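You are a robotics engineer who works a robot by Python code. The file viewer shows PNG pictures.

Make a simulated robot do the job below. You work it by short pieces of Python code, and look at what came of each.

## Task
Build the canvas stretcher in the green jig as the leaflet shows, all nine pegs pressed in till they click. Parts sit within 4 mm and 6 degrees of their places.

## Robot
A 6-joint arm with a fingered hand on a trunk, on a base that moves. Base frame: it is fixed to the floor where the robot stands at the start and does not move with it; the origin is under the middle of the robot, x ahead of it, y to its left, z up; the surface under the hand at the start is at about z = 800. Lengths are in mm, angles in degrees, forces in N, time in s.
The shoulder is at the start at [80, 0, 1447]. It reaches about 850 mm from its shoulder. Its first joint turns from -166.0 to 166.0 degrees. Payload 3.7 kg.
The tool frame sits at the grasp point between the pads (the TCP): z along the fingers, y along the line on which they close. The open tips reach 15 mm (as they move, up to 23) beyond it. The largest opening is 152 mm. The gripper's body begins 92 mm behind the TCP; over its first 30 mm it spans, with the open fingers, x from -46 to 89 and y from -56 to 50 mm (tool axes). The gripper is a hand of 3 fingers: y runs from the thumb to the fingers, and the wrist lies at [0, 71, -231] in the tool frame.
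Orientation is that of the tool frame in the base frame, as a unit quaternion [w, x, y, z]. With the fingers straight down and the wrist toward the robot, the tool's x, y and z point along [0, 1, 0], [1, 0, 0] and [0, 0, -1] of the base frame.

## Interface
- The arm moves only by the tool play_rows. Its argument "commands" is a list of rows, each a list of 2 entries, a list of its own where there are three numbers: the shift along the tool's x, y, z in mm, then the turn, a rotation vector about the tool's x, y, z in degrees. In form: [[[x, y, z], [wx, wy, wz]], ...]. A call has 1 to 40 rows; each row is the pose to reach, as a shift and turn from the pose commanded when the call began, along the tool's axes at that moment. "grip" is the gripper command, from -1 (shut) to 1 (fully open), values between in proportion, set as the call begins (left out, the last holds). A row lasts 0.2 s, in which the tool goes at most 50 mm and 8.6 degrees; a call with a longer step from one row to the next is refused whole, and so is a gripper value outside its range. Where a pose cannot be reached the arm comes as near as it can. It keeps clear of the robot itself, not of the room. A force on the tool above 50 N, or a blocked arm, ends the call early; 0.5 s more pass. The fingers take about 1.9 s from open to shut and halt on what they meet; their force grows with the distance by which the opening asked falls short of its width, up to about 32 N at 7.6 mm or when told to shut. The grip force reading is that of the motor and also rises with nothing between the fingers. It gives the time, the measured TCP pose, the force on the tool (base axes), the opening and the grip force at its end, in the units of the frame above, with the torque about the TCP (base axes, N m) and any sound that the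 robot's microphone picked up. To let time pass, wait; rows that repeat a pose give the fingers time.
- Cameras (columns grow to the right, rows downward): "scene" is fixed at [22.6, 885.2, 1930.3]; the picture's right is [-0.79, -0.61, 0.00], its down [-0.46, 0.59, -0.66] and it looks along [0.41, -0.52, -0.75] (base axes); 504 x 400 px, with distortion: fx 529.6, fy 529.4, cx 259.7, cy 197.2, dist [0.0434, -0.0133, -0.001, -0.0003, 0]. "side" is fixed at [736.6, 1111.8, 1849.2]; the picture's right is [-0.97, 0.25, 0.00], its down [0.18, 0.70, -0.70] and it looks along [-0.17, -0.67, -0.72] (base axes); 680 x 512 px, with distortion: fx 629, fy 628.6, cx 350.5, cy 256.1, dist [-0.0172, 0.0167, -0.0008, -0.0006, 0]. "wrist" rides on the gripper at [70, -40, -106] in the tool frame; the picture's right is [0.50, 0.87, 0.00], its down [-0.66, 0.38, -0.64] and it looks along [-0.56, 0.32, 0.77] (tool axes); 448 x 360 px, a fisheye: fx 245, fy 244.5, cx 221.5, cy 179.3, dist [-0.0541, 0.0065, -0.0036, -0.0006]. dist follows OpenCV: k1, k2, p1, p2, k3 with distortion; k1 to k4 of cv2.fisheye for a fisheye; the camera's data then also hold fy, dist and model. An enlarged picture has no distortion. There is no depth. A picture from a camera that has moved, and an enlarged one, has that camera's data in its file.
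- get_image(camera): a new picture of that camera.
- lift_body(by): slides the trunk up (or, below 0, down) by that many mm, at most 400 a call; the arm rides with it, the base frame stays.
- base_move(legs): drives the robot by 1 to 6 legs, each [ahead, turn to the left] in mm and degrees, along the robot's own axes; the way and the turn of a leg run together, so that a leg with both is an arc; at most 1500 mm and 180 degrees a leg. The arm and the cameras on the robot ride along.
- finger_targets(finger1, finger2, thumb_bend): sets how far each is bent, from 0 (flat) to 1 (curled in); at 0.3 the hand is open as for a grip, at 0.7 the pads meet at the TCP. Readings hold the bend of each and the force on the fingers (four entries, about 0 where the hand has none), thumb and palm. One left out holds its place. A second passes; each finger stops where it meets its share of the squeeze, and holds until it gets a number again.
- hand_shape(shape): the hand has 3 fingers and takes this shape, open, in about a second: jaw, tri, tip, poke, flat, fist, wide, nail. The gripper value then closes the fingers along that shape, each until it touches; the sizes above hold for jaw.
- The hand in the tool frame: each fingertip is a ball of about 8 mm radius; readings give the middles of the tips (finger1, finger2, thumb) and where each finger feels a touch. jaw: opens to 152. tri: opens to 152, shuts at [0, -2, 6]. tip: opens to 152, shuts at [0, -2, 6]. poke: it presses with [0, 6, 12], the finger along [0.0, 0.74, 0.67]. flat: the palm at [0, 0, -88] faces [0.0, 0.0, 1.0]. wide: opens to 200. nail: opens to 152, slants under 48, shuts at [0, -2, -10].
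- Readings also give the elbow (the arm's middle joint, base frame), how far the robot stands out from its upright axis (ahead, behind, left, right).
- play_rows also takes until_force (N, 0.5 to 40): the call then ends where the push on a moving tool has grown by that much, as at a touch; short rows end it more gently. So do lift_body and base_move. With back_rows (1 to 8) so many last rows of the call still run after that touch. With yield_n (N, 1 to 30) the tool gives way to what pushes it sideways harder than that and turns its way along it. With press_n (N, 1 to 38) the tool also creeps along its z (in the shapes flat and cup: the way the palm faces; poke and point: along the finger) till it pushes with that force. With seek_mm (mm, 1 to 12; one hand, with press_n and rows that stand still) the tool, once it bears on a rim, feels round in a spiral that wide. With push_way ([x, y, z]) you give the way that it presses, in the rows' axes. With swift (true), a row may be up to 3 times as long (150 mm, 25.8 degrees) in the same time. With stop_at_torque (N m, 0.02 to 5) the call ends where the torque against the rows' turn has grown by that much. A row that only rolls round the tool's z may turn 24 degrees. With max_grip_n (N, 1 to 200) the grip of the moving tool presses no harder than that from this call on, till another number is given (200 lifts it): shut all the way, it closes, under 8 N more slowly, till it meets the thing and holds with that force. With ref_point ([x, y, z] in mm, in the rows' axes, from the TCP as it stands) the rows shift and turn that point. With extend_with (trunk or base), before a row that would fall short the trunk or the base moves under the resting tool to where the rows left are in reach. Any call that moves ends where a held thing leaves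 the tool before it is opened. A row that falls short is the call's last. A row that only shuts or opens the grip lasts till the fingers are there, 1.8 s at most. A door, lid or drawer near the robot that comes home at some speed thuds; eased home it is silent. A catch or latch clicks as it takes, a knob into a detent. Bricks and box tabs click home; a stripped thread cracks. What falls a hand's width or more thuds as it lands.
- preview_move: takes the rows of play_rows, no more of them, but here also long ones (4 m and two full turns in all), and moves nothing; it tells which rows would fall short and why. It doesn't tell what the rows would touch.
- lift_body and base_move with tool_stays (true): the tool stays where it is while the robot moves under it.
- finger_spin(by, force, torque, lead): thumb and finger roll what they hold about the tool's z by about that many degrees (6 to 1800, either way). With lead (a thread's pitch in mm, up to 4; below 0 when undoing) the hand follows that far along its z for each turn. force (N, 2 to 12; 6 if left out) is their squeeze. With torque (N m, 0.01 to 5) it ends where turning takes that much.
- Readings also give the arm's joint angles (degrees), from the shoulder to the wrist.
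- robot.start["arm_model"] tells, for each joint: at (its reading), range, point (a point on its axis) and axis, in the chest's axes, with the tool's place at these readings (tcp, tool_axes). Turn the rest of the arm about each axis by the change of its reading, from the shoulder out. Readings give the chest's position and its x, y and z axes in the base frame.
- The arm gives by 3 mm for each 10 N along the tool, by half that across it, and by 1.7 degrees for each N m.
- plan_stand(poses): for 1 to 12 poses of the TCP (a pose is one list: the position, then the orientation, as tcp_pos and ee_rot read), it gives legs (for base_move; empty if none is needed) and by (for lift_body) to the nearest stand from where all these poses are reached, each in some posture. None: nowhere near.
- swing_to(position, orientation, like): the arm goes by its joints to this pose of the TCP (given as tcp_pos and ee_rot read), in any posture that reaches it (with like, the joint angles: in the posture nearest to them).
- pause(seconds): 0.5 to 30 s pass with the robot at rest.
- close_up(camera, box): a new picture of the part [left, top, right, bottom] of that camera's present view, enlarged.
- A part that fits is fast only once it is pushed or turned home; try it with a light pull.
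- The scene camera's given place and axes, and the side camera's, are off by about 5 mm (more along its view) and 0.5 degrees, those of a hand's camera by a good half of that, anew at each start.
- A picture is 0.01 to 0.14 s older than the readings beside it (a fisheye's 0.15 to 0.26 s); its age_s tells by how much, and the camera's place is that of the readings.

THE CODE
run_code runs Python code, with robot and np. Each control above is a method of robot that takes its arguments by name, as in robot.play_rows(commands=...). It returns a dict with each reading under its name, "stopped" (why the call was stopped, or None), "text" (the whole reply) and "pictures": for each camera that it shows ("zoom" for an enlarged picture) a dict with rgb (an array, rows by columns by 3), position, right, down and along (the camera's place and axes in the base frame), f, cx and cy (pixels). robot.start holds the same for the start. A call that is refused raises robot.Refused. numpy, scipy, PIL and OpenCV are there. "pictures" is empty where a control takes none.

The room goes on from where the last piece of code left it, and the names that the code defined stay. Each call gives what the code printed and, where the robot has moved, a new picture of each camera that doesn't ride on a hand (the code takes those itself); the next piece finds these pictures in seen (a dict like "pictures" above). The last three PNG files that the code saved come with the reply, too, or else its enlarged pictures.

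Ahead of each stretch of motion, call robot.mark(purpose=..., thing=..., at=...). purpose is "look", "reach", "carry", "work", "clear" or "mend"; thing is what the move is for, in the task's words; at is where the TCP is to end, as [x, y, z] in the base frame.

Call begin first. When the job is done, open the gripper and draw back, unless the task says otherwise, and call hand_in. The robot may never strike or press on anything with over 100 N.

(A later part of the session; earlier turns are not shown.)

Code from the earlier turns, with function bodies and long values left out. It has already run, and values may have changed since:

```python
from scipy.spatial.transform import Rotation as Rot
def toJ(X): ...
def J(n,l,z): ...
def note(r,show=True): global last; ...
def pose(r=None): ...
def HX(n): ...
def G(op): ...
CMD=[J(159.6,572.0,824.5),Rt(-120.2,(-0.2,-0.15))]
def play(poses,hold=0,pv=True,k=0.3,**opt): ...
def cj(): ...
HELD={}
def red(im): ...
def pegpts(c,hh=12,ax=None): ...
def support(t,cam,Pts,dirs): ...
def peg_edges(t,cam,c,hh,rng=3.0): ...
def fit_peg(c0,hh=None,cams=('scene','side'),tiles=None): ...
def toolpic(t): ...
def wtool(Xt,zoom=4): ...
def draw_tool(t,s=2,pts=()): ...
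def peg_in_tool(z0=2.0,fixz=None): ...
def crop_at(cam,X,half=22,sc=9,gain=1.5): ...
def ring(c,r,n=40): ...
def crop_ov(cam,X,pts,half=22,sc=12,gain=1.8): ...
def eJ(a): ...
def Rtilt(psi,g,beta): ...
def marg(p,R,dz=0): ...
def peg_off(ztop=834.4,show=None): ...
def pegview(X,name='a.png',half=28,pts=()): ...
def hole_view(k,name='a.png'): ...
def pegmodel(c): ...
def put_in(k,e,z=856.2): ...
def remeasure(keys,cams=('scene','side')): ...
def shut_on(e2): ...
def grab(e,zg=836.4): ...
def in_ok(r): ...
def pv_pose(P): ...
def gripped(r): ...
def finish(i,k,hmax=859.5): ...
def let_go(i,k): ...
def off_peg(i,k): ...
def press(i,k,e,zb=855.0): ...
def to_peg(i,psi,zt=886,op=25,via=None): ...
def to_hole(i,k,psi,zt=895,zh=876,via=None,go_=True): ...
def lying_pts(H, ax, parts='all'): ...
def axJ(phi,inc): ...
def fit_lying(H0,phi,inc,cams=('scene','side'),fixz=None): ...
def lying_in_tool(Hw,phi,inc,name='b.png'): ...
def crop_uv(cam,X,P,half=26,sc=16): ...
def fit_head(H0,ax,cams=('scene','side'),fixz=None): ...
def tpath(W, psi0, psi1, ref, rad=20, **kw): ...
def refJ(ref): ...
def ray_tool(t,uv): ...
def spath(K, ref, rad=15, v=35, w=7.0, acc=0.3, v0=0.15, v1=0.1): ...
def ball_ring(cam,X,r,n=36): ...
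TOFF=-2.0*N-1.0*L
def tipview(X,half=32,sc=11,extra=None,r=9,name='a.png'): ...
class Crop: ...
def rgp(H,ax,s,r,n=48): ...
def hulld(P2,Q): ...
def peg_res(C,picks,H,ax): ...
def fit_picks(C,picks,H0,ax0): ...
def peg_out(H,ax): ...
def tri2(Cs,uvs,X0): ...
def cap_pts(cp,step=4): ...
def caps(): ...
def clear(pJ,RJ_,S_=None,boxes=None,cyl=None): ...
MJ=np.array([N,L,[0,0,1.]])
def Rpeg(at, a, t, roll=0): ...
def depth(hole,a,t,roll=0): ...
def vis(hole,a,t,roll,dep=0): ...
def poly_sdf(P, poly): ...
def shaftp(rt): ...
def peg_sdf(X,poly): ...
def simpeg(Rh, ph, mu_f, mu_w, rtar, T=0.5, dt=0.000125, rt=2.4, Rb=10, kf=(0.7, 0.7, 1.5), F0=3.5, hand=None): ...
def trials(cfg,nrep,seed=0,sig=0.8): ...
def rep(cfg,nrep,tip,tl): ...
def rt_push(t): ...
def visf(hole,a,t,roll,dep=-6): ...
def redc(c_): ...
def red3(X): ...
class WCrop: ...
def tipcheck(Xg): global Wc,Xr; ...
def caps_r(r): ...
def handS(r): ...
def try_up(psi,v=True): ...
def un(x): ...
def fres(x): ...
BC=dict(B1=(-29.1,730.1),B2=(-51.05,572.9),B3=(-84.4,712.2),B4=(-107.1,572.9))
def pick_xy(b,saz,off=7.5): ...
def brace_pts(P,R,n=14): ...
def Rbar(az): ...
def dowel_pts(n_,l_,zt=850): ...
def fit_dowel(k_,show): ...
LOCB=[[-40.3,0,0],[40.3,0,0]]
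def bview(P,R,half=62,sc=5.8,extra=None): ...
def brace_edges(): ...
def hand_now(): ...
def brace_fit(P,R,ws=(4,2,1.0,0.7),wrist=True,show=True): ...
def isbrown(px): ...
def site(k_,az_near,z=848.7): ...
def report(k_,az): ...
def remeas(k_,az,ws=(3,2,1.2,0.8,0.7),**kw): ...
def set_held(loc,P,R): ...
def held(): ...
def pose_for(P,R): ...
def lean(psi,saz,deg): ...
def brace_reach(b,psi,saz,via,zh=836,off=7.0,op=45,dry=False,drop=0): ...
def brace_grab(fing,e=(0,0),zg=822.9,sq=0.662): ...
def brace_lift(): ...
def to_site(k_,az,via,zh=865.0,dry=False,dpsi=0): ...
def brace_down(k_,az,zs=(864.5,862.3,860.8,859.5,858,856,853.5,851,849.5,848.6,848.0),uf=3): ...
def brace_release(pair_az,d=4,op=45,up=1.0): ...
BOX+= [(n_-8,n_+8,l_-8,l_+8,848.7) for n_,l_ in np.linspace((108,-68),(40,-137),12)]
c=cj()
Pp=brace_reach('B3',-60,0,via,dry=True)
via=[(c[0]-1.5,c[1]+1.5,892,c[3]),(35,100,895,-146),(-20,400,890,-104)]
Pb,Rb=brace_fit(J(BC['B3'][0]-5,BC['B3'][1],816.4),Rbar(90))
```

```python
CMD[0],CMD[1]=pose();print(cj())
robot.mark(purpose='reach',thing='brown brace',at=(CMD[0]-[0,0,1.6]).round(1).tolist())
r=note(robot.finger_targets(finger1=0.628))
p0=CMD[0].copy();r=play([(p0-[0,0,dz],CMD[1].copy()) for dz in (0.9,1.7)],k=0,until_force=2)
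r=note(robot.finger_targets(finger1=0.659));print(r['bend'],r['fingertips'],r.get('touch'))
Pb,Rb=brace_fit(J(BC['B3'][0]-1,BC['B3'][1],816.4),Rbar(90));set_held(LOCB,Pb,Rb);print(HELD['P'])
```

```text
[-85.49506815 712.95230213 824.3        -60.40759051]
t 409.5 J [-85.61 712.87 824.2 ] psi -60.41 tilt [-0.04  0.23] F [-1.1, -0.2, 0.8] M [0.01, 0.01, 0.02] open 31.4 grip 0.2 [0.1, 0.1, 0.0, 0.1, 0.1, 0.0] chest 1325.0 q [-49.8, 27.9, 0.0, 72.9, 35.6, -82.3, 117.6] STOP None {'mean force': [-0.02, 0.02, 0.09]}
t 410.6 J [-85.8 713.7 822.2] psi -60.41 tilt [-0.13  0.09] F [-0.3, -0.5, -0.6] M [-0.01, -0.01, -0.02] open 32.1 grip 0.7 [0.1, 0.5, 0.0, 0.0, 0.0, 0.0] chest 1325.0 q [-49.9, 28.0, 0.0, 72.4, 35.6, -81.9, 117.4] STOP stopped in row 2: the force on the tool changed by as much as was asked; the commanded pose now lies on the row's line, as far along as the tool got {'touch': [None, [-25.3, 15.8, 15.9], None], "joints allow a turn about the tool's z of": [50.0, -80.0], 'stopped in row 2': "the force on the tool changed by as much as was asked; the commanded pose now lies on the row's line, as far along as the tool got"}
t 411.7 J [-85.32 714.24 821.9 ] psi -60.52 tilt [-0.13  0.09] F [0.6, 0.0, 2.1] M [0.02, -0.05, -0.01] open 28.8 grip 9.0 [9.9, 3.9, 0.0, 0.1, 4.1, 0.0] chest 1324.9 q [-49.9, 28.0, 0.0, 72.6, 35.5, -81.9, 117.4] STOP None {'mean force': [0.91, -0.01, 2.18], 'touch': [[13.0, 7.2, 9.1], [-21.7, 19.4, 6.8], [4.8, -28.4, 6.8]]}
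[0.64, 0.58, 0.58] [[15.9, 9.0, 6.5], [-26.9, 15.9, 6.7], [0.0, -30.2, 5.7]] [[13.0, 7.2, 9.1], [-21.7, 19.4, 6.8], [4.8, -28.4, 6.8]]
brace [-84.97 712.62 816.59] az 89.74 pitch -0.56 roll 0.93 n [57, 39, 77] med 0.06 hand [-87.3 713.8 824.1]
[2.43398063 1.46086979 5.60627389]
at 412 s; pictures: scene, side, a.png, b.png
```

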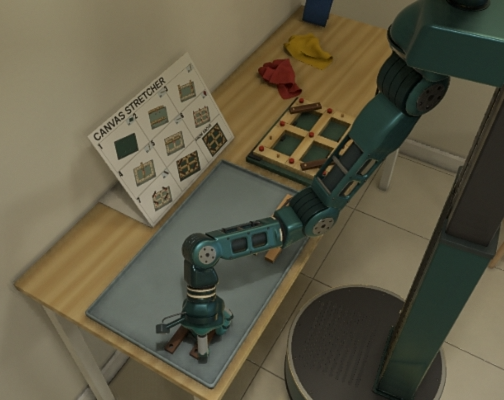

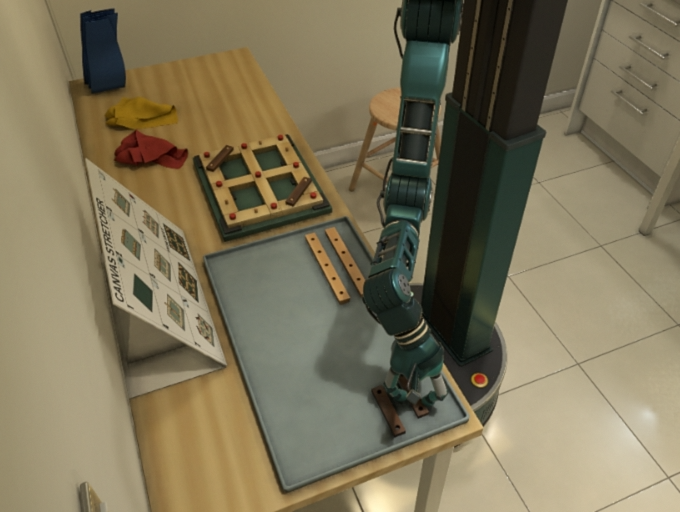

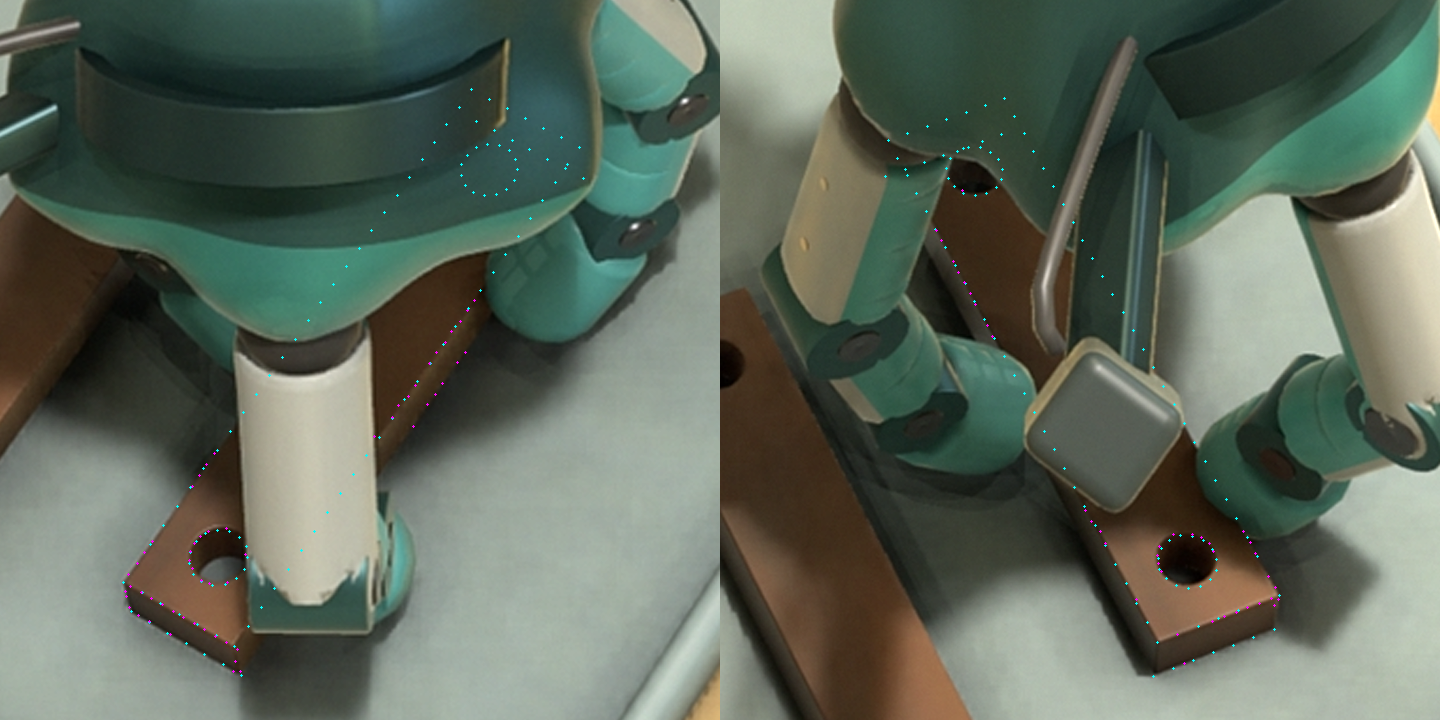

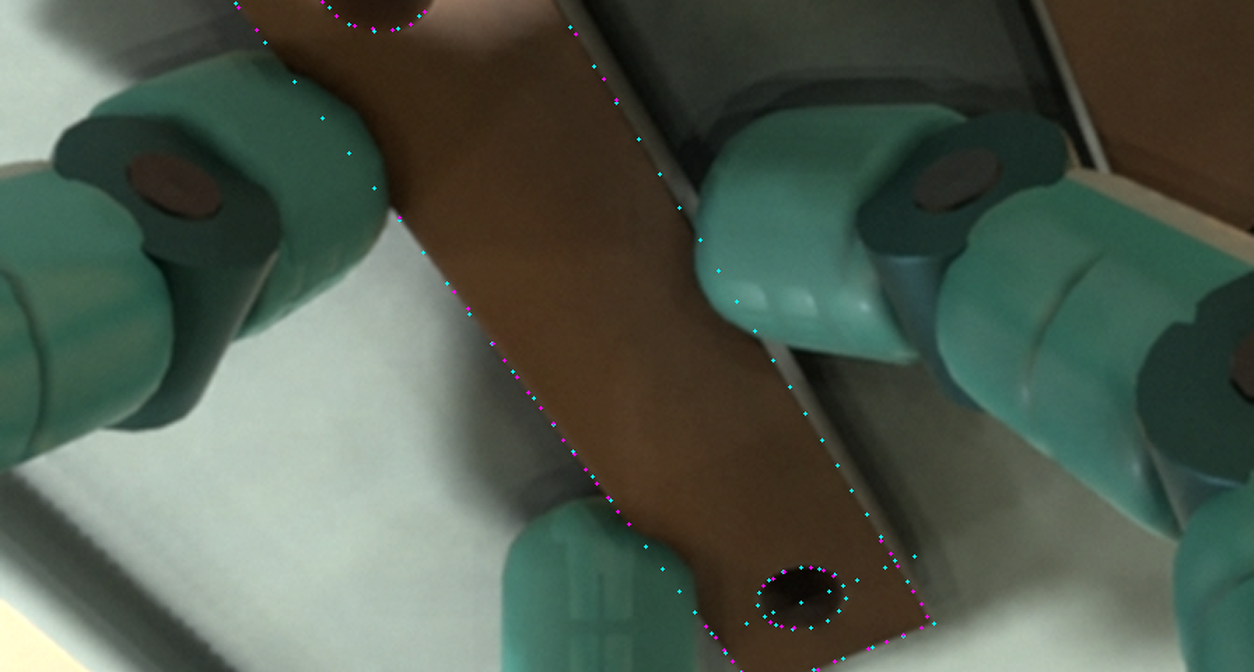

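```python
HP0=HELD['P'].copy()
def brace_lift():
    c=cj();R=CMD[1].copy();Pp=[(J(c[0],c[1],z),R) for z in (824.5,831,840,845,846)]
    robot.mark(purpose='carry',thing='brown brace',at=Pp[-1][0].round(1).tolist())
    r=play(Pp,k=0.3);print(r['bend'],r['fingertips'],r.get('touch'))
    P,R=brace_fit(*held());set_held(LOCB,P,R);print(HELD['P']);return P,R
Pb,Rb=brace_lift()
c=cj();via=[(c[0]+15,c[1]-45,880,-66),(-15,400,890,-118),(-30,100,892,-165)]
to_site('NR',-45,via,dry=True,dpsi=-135)
```

```text
t 412.9 J [-84.99 714.4  845.9 ] psi -60.52 tilt [-0.16  0.2 ] F [-0.9, -0.3, 0.7] M [-0.03, 0.03, 0.02] open 28.8 grip 7.8 [7.9, 3.9, 0.0, 0.0, 4.1, 0.0] chest 1325.0 q [-49.8, 28.5, 0.0, 76.9, 35.3, -85.9, 120.2] STOP None {'touch': [[11.1, 5.4, 6.8], [-21.5, 19.4, 6.8], [4.7, -27.6, 6.1]], "joints allow a turn about the tool's z of": [50.0, -90.0]}
   err [ 0.8  0.7 -0.1]
[0.64, 0.58, 0.58] [[15.9, 9.0, 6.5], [-26.9, 15.9, 6.7], [0.0, -30.2, 5.7]] [[11.1, 5.4, 6.8], [-21.5, 19.4, 6.8], [4.7, -27.6, 6.1]]
brace [-85.07 712.67 840.28] az 89.77 pitch -0.63 roll -0.78 n [43, 56, 94] med 0.08 hand [-87.  714.2 848.1]
[2.06451601 1.42986426 5.68403288]
24 margins [27.4, 23.9, 20.6, 19.5, 18.8, 18.2, 17.8, 17.4, 17.0, 16.4, 14.4, 13.3, 13.4, 12.8, 12.4, 12.6, 13.3, 14.5, 16.3, 18.8, 21.5, 24.4, 26.0, 26.3] 
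clear [[29.9, 43.8, 56.2, 58.8, 60.3, 56.7, 50.7, 51.7, 53.1, 53.9, 54.2, 54.5, 54.7, 53.7, 27.0, 25.0, 25.9, 25.4, 24.5, 23.1, 20.9, 13.2, 5.8, 4.0], [30.9, 44.8, 57.1, 59.6, 61.0, 62.4, 56.8, 51.8, 53.2, 54.0, 54.3, 54.6, 54.8, 44.5, 26.5, 27.1, 26.1, 30.7, 27.4, 29.7, 28.1, 20.0, 12.4, 10.5]]
(True, 'every row is in reach\nfingertips at the last pose, as now bent (base frame): [[577.0, -307.0, 863.0], [576.0, -264.0, 863.0], [619.0, -296.0, 864.0]]')
at 413 s; pictures: scene, side, a.png, b.png
```

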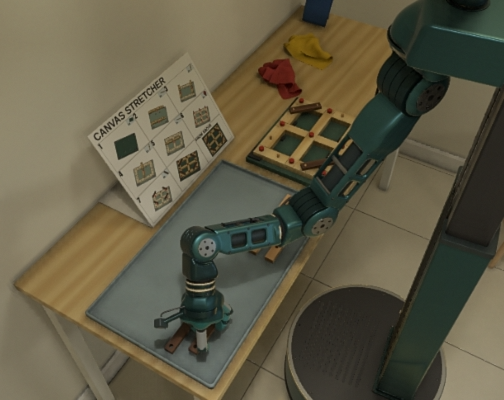

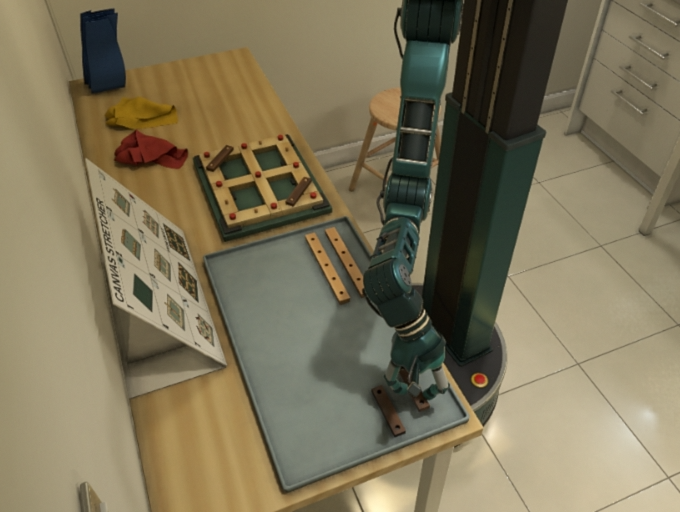

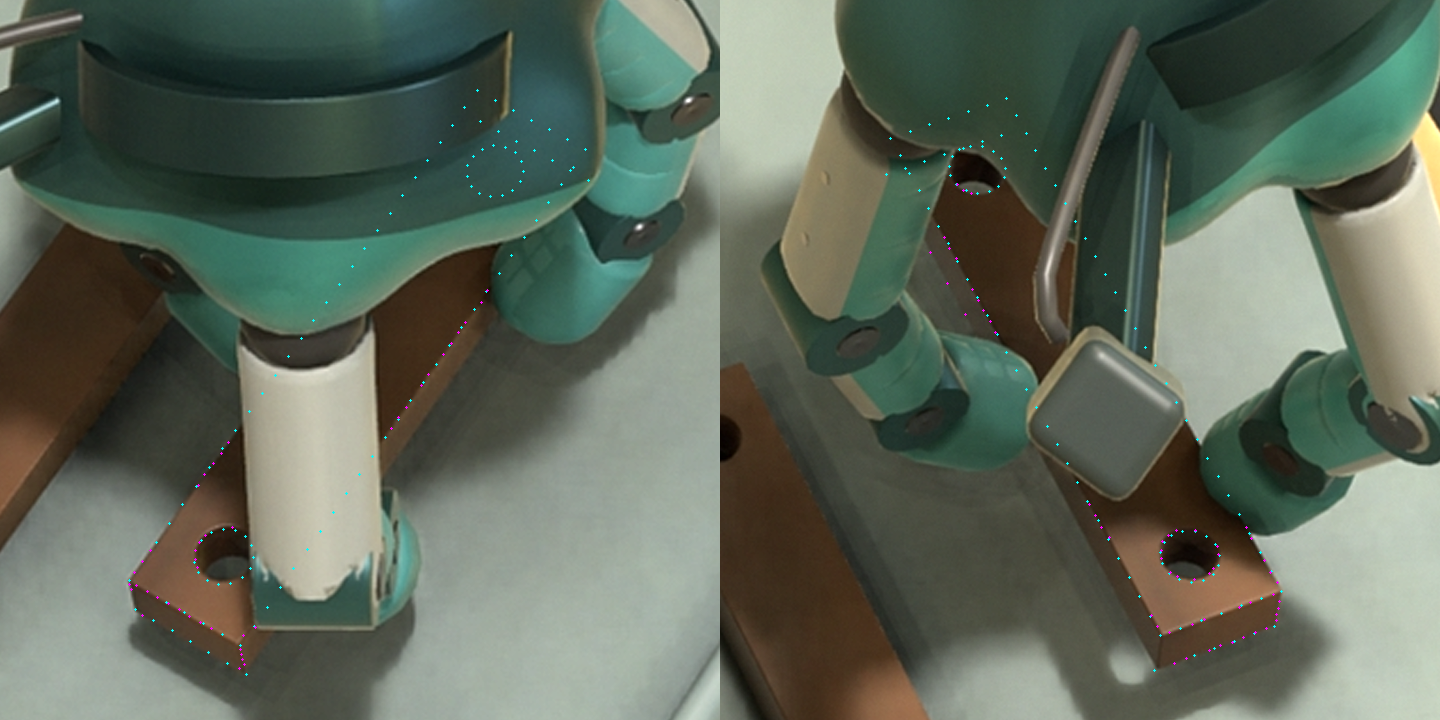

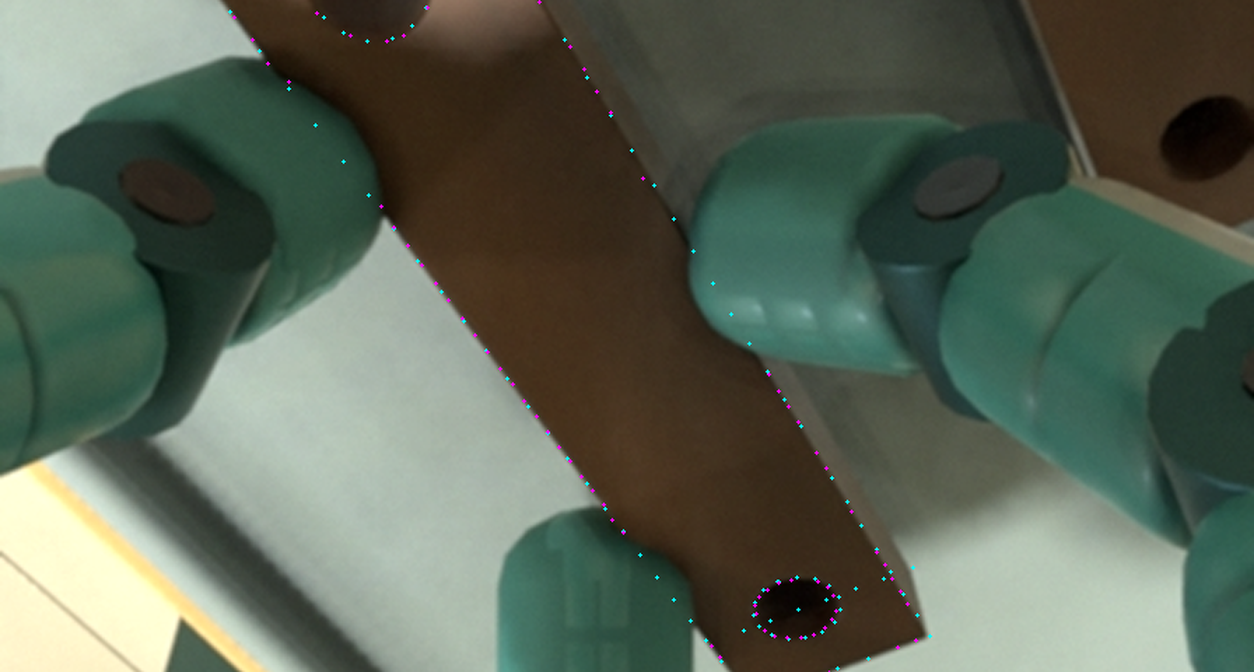

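```python
import inspect
print(via, HELD, CMD, pose())
```

```text
[(np.float64(-70.55477996567576), np.float64(668.9094512863282), 880, -66), (-15, 400, 890, -118), (-30, 100, 892, -165)] {'loc': array([[-40.3,   0. ,   0. ],
       [ 40.3,   0. ,   0. ]]), 'P': array([2.06451601, 1.42986426, 5.68403288]), 'R': array([[ 0.49682945, -0.8677972 , -0.00940816],
       [-0.86780628, -0.49666971, -0.01521338],
       [ 0.00852938,  0.01572292, -0.99984001]])} [array([458.51, 511.04, 845.97]), array([[ 0.79422979,  0.60761478, -0.00182155],
       [ 0.60760958, -0.79423117, -0.00272879],
       [-0.00310478,  0.0010605 , -0.99999462]])] (array([459. , 511.6, 845.9]), array([[ 7.95030894e-01,  6.06560757e-01, -3.15047627e-03],
       [ 6.06552750e-01, -7.95036899e-01, -3.17649673e-03],
       [-4.43148315e-03,  6.14482984e-04, -9.99989992e-01]]))
at 413 s; pictures: none, as the robot has not moved
```

```python
r=to_site('NR',-45,via,dpsi=-135)
remeas('NR',-45)
```

```text
24 margins [27.4, 23.9, 20.6, 19.5, 18.8, 18.2, 17.8, 17.4, 17.0, 16.4, 14.4, 13.3, 13.4, 12.8, 12.4, 12.6, 13.3, 14.5, 16.3, 18.8, 21.5, 24.4, 26.0, 26.3] 
clear [[29.9, 43.8, 56.2, 58.8, 60.3, 56.7, 50.7, 51.7, 53.1, 53.9, 54.2, 54.5, 54.7, 53.7, 27.0, 25.0, 25.9, 25.4, 24.5, 23.1, 20.9, 13.2, 5.8, 4.0], [30.9, 44.8, 57.1, 59.6, 61.0, 62.4, 56.8, 51.8, 53.2, 54.0, 54.3, 54.6, 54.8, 44.5, 26.5, 27.1, 26.1, 30.7, 27.4, 29.7, 28.1, 20.0, 12.4, 10.5]]
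t 418.0 J [-66.47 -97.96 871.9 ] psi 165.33 tilt [ 0.48 -0.92] F [-0.3, 0.8, -0.4] M [0.01, -0.01, 0.01] open 28.8 grip 7.4 [7.3, 3.5, 0.0, 0.0, 3.7, 0.0] chest 1325.0 q [71.6, 19.2, 0.0, 97.6, 30.7, -88.7, 136.7] STOP None {'touch': [[10.9, 6.8, 7.1], [-21.3, 19.2, 7.1], [4.0, -27.4, 5.5]], "joints allow a turn about the tool's z of": [30.0, -50.0]}
   err [3.01 2.09 1.18]
[[15.9, 9.0, 6.5], [-26.9, 15.9, 6.7], [-0.1, -31.6, 5.8]]
brace [ -69.81 -101.15  865.64] az -44.46 pitch 0.98 roll 1.99 n [66, 71, 68] med 0.09 hand [-68.3 -99.3 871.8]
holes (underside) minus dowels [[3.63, 1.61, 853.95], [4.15, 1.67, 855.34]]
at 418 s; pictures: scene, side, a.png, b.png
```

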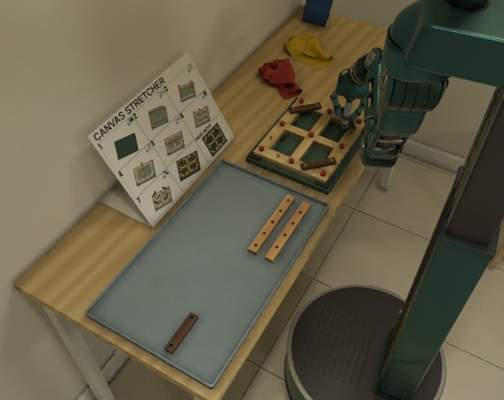

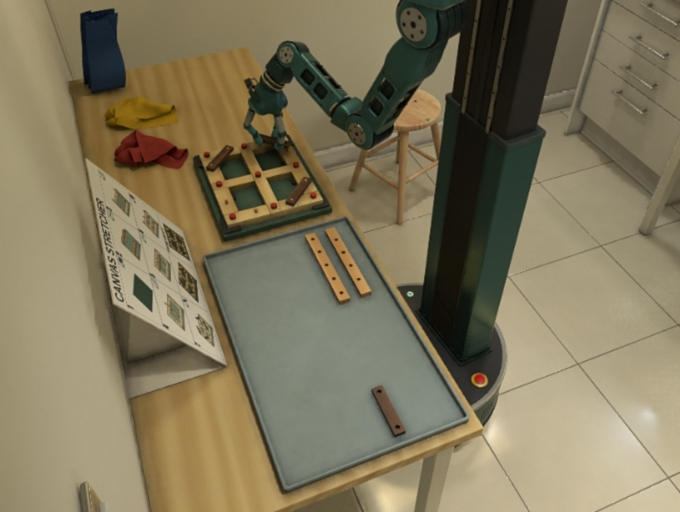

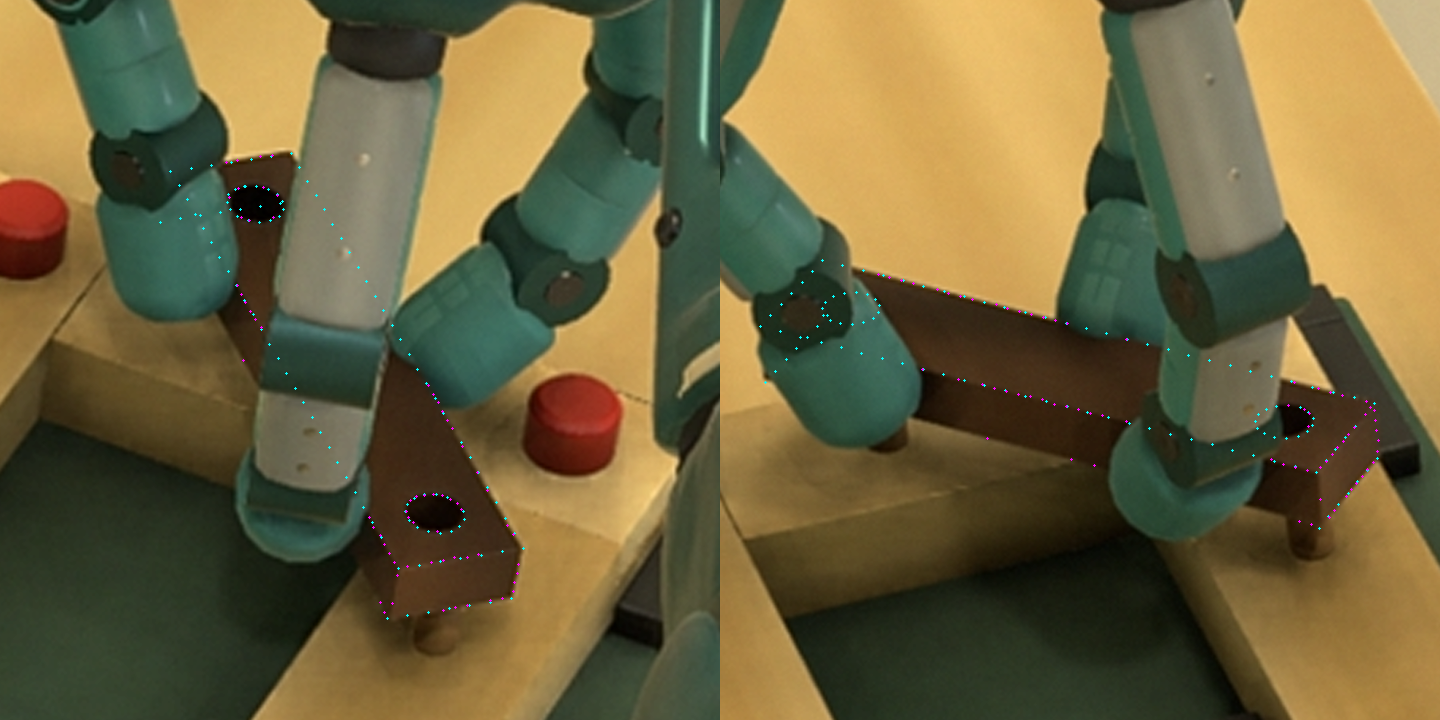

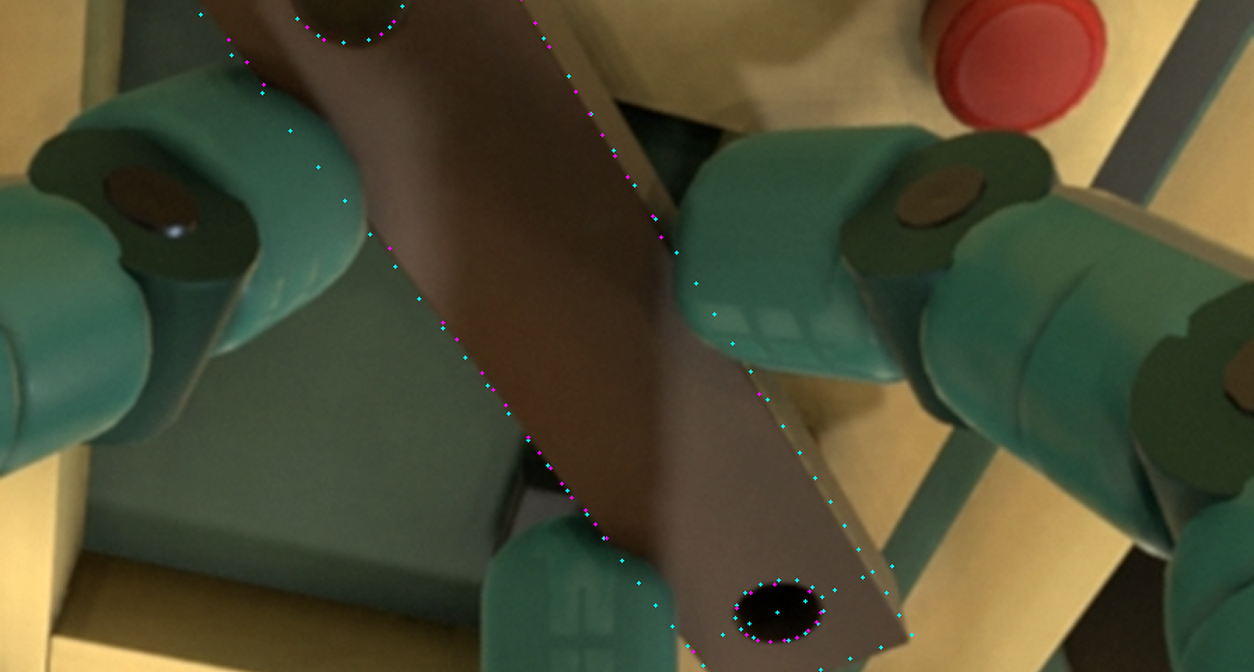

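```python
Pn,Rn=site('NR',-45);P,R=held()
Rn2=Rot.from_rotvec(0.7*Rot.from_matrix(Rn@R.T).as_rotvec()).as_matrix()@R
Pp=[pose_for(np.r_[P[:2]+f*(Pn[:2]-P[:2]),z],Rn2) for f,z in ((0.6,864.8),(1,863.2))]
robot.mark(purpose='carry',thing='brown brace',at=Pp[-1][0].round(1).tolist())
r=play(Pp,k=0)
remeas('NR',-45);
```

```text
t 418.8 J [ -70.42 -101.66  869.7 ] psi 164.76 tilt [-0.44  0.26] F [0.7, 0.2, -0.9] M [0.0, 0.03, -0.01] open 28.8 grip 7.3 [7.4, 3.6, 0.0, 0.1, 3.8, 0.1] chest 1325.0 q [71.2, 19.0, 0.0, 97.6, 29.0, -88.3, 136.6] STOP None {'touch': [[10.3, 6.2, 6.8], [-22.1, 19.0, 7.4], [5.2, -28.3, 5.2]], "joints allow a turn about the tool's z of": [30.0, -50.0]}
   err [ 1.51 -0.78  1.05]
brace [ -73.15 -103.31  862.67] az -45.21 pitch 0.41 roll 0.40 n [76, 71, 68] med 0.09 hand [ -71.  -102.3  870. ]
holes (underside) minus dowels [[0.37, -0.31, 851.38], [0.15, -1.01, 851.96]]
at 419 s; pictures: scene, side, a.png, b.png
```

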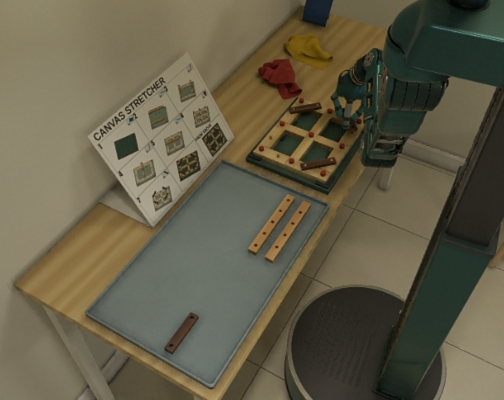

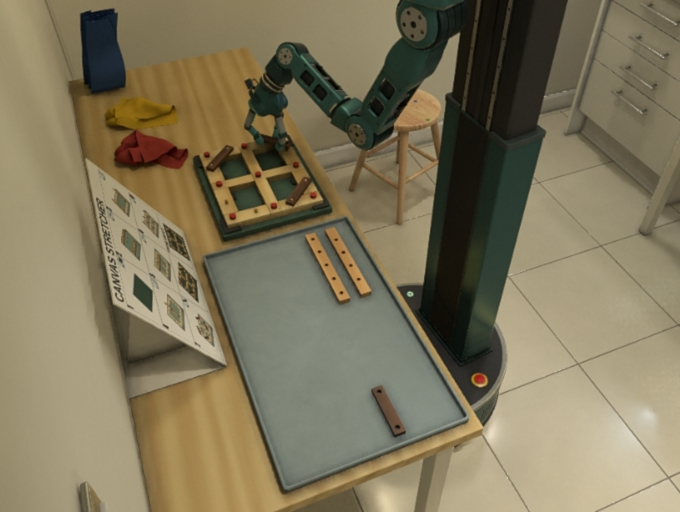

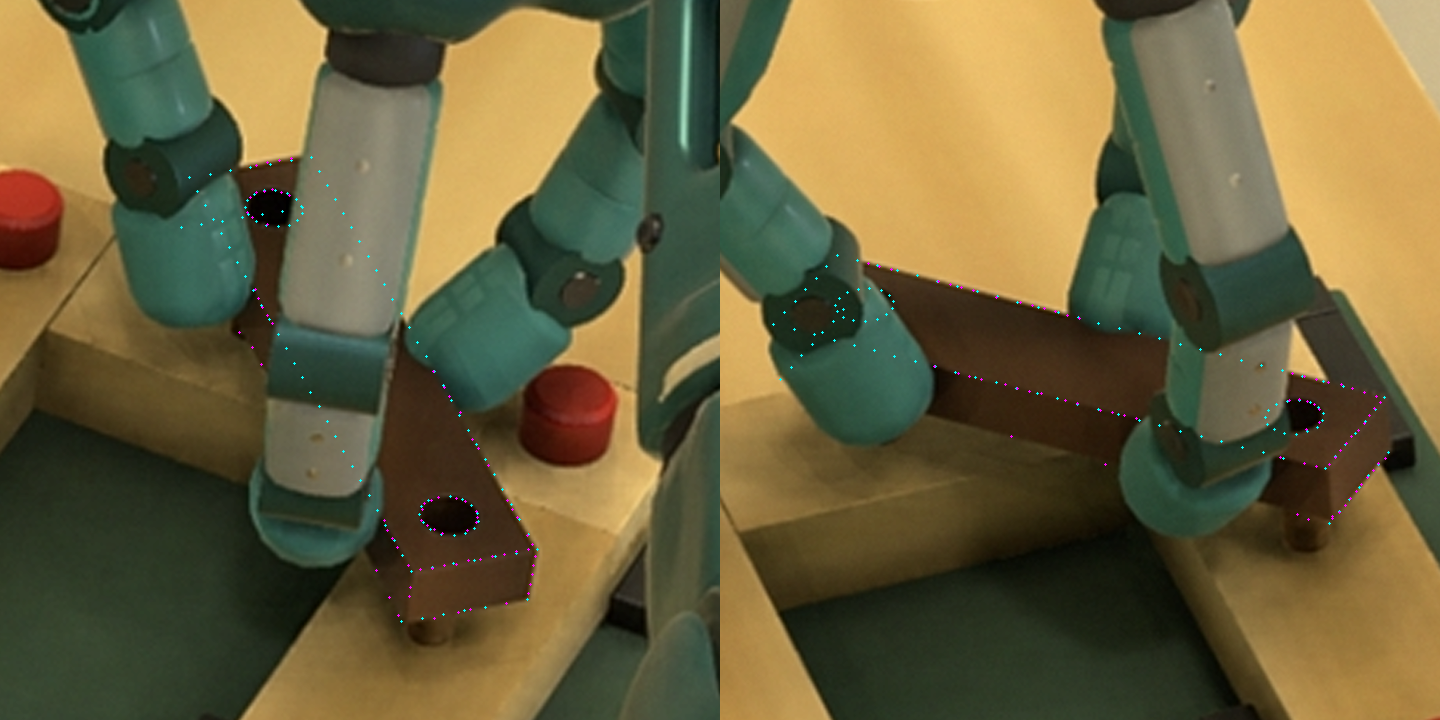

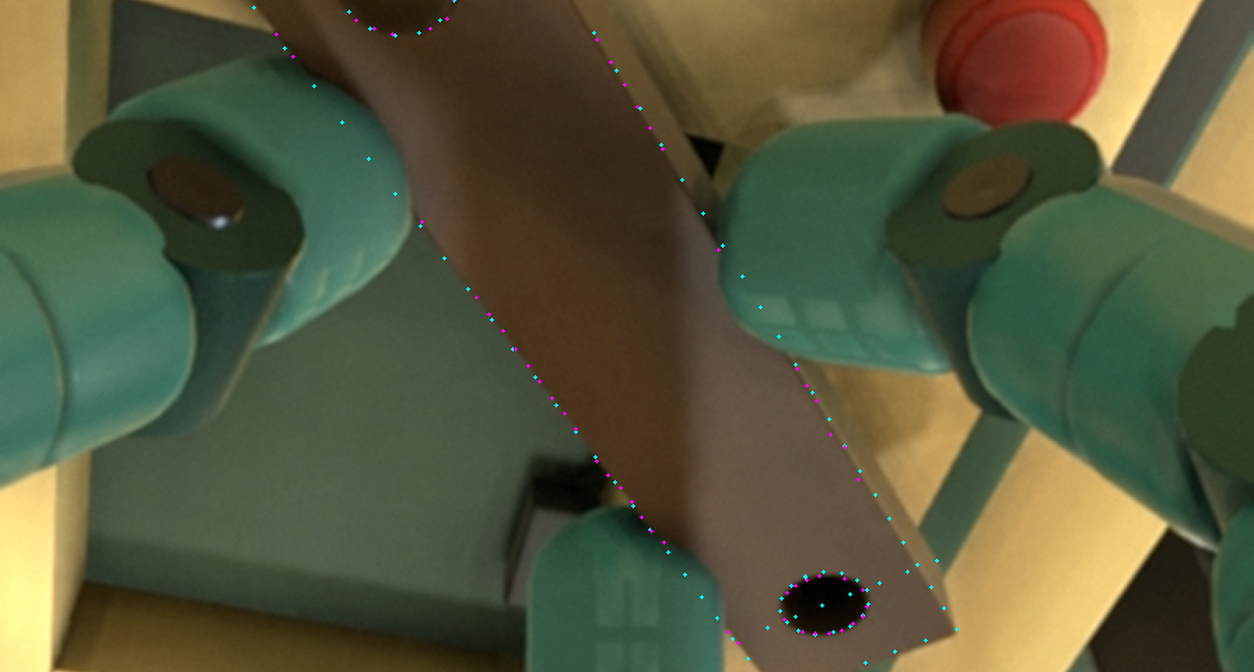

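```python
r=brace_down('NR',-45,zs=(861.5,860.3,859.2,858,856,853.5,851,849.5,848.6,848.0))
```

```text
t 421.4 J [ -69.53 -101.07  854.3 ] psi 165.33 tilt [-0.06  0.92] F [0.8, 0.1, 0.5] M [0.03, -0.05, 0.02] open 28.8 grip 7.3 [7.3, 3.8, 0.0, 0.0, 3.8, 0.0] chest 1324.9 q [70.9, 18.6, 0.0, 95.1, 28.7, -86.5, 135.1] STOP stopped in row 10: the force on the tool changed by as much as was asked; the commanded pose now lies on the row's line, as far along as the tool got {'touch': [[10.6, 5.8, 6.9], [-21.6, 18.7, 7.1], [4.9, -27.6, 6.3]], "joints allow a turn about the tool's z of": [30.0, -50.0], 'stopped in row 10': "the force on the tool changed by as much as was asked; the commanded pose now lies on the row's line, as far along as the tool got"}
[[15.9, 9.0, 6.5], [-26.9, 15.9, 6.7], [-0.1, -31.6, 5.8]] [[10.6, 5.8, 6.9], [-21.6, 18.7, 7.1], [4.9, -27.6, 6.3]]
brace [ -73.32 -102.77  848.81] az -44.58 pitch -0.01 roll 0.58 n [69, 79, 69] med 0.08 hand [ -71.8 -101.6  857. ]
holes (underside) minus dowels [[-0.15, -0.01, 837.81], [0.26, -0.08, 837.8]]
at 421 s; pictures: scene, side, a.png, b.png
```

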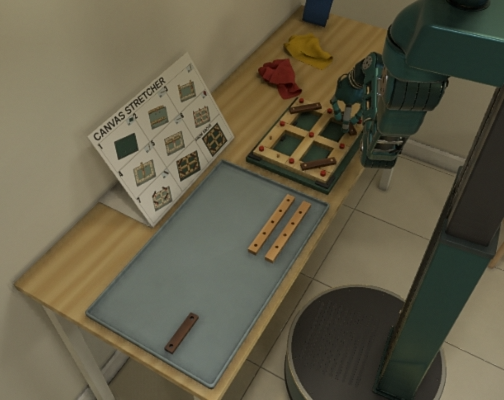

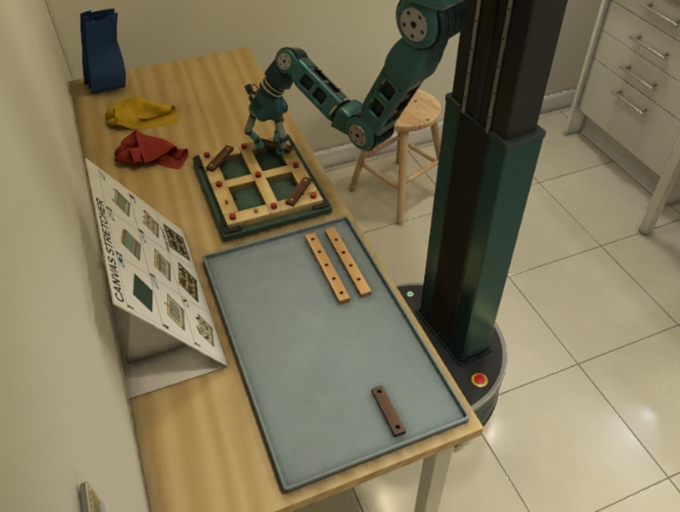

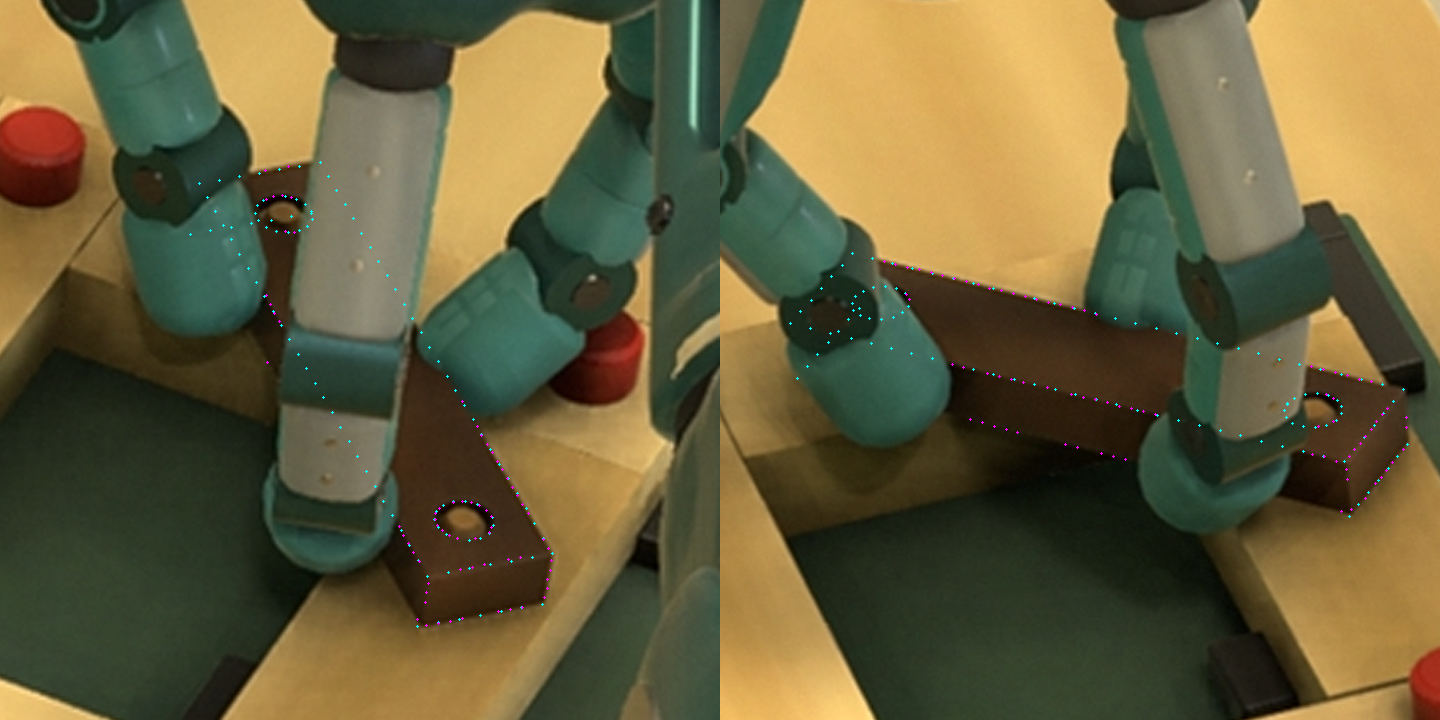

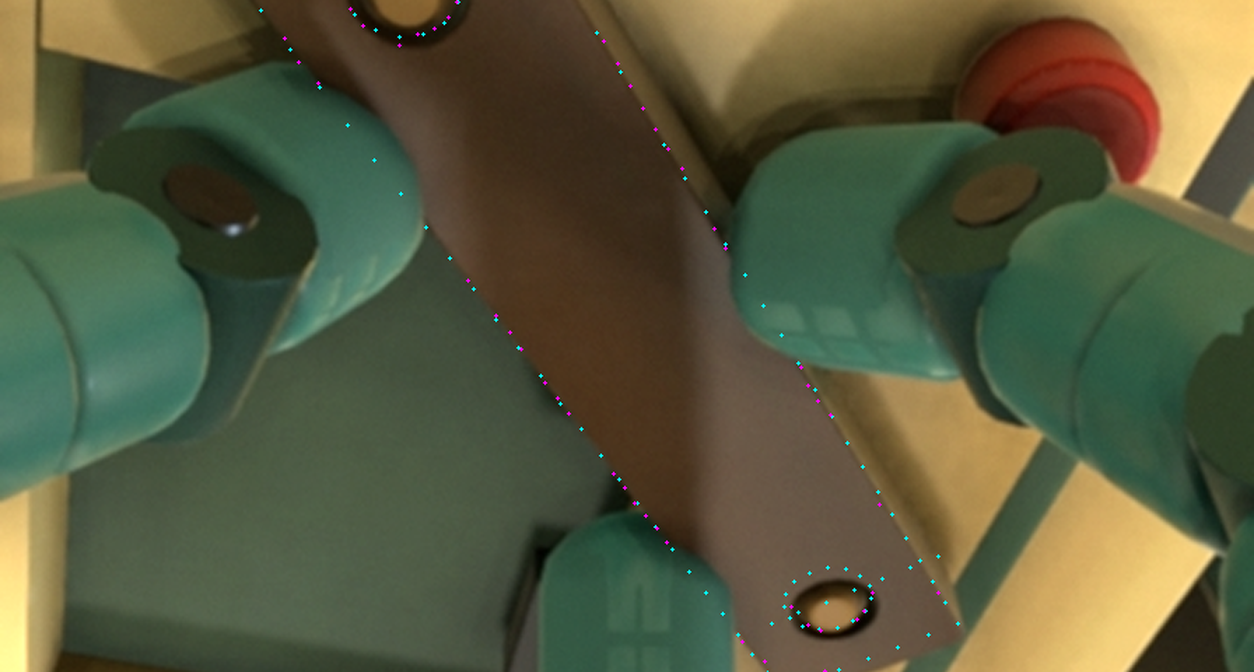

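```python
b=last['bend'];print(b)
bb=b if not isinstance(b,dict) else list(b.values())
robot.mark(purpose='clear',thing='brown brace',at=CMD[0].round(1).tolist())
r=note(robot.finger_targets(finger1=round(bb[0]-0.013,3),finger2=round(bb[1]-0.018,3),thumb_bend=round(bb[2]-0.018,3)))
print(r['bend'],r['fingertips'],r.get('touch'))
remeas('NR',-45);
```

```text
[0.65, 0.58, 0.58]
t 422.7 J [ -69.43 -100.38  854.3 ] psi 165.33 tilt [-0.06  0.92] F [0.1, 1.2, 0.2] M [0.05, 0.01, -0.06] open 32.8 grip 2.3 [1.1, 3.2, 0.0, 0.0, 0.0, 0.0] chest 1325.0 q [70.9, 18.7, 0.0, 95.2, 28.7, -86.6, 135.3] STOP None {'mean force': [-0.02, 0.06, 0.76], 'touch': [[12.2, 6.5, 7.0], [-18.9, 18.2, 9.2], None]}
[0.63, 0.59, 0.57] [[17.5, 10.7, 6.7], [-24.7, 13.9, 7.4], [0.0, -34.1, 6.5]] [[12.2, 6.5, 7.0], [-18.9, 18.2, 9.2], None]
brace [ -73.66 -102.99  848.89] az -44.28 pitch -0.10 roll 0.98 n [78, 96, 62] med 0.08 hand [ -71.6 -100.8  855.7]
holes (underside) minus dowels [[-0.6, -0.3, 837.96], [0.11, -0.07, 837.82]]
at 423 s; pictures: scene, side, a.png, b.png
```

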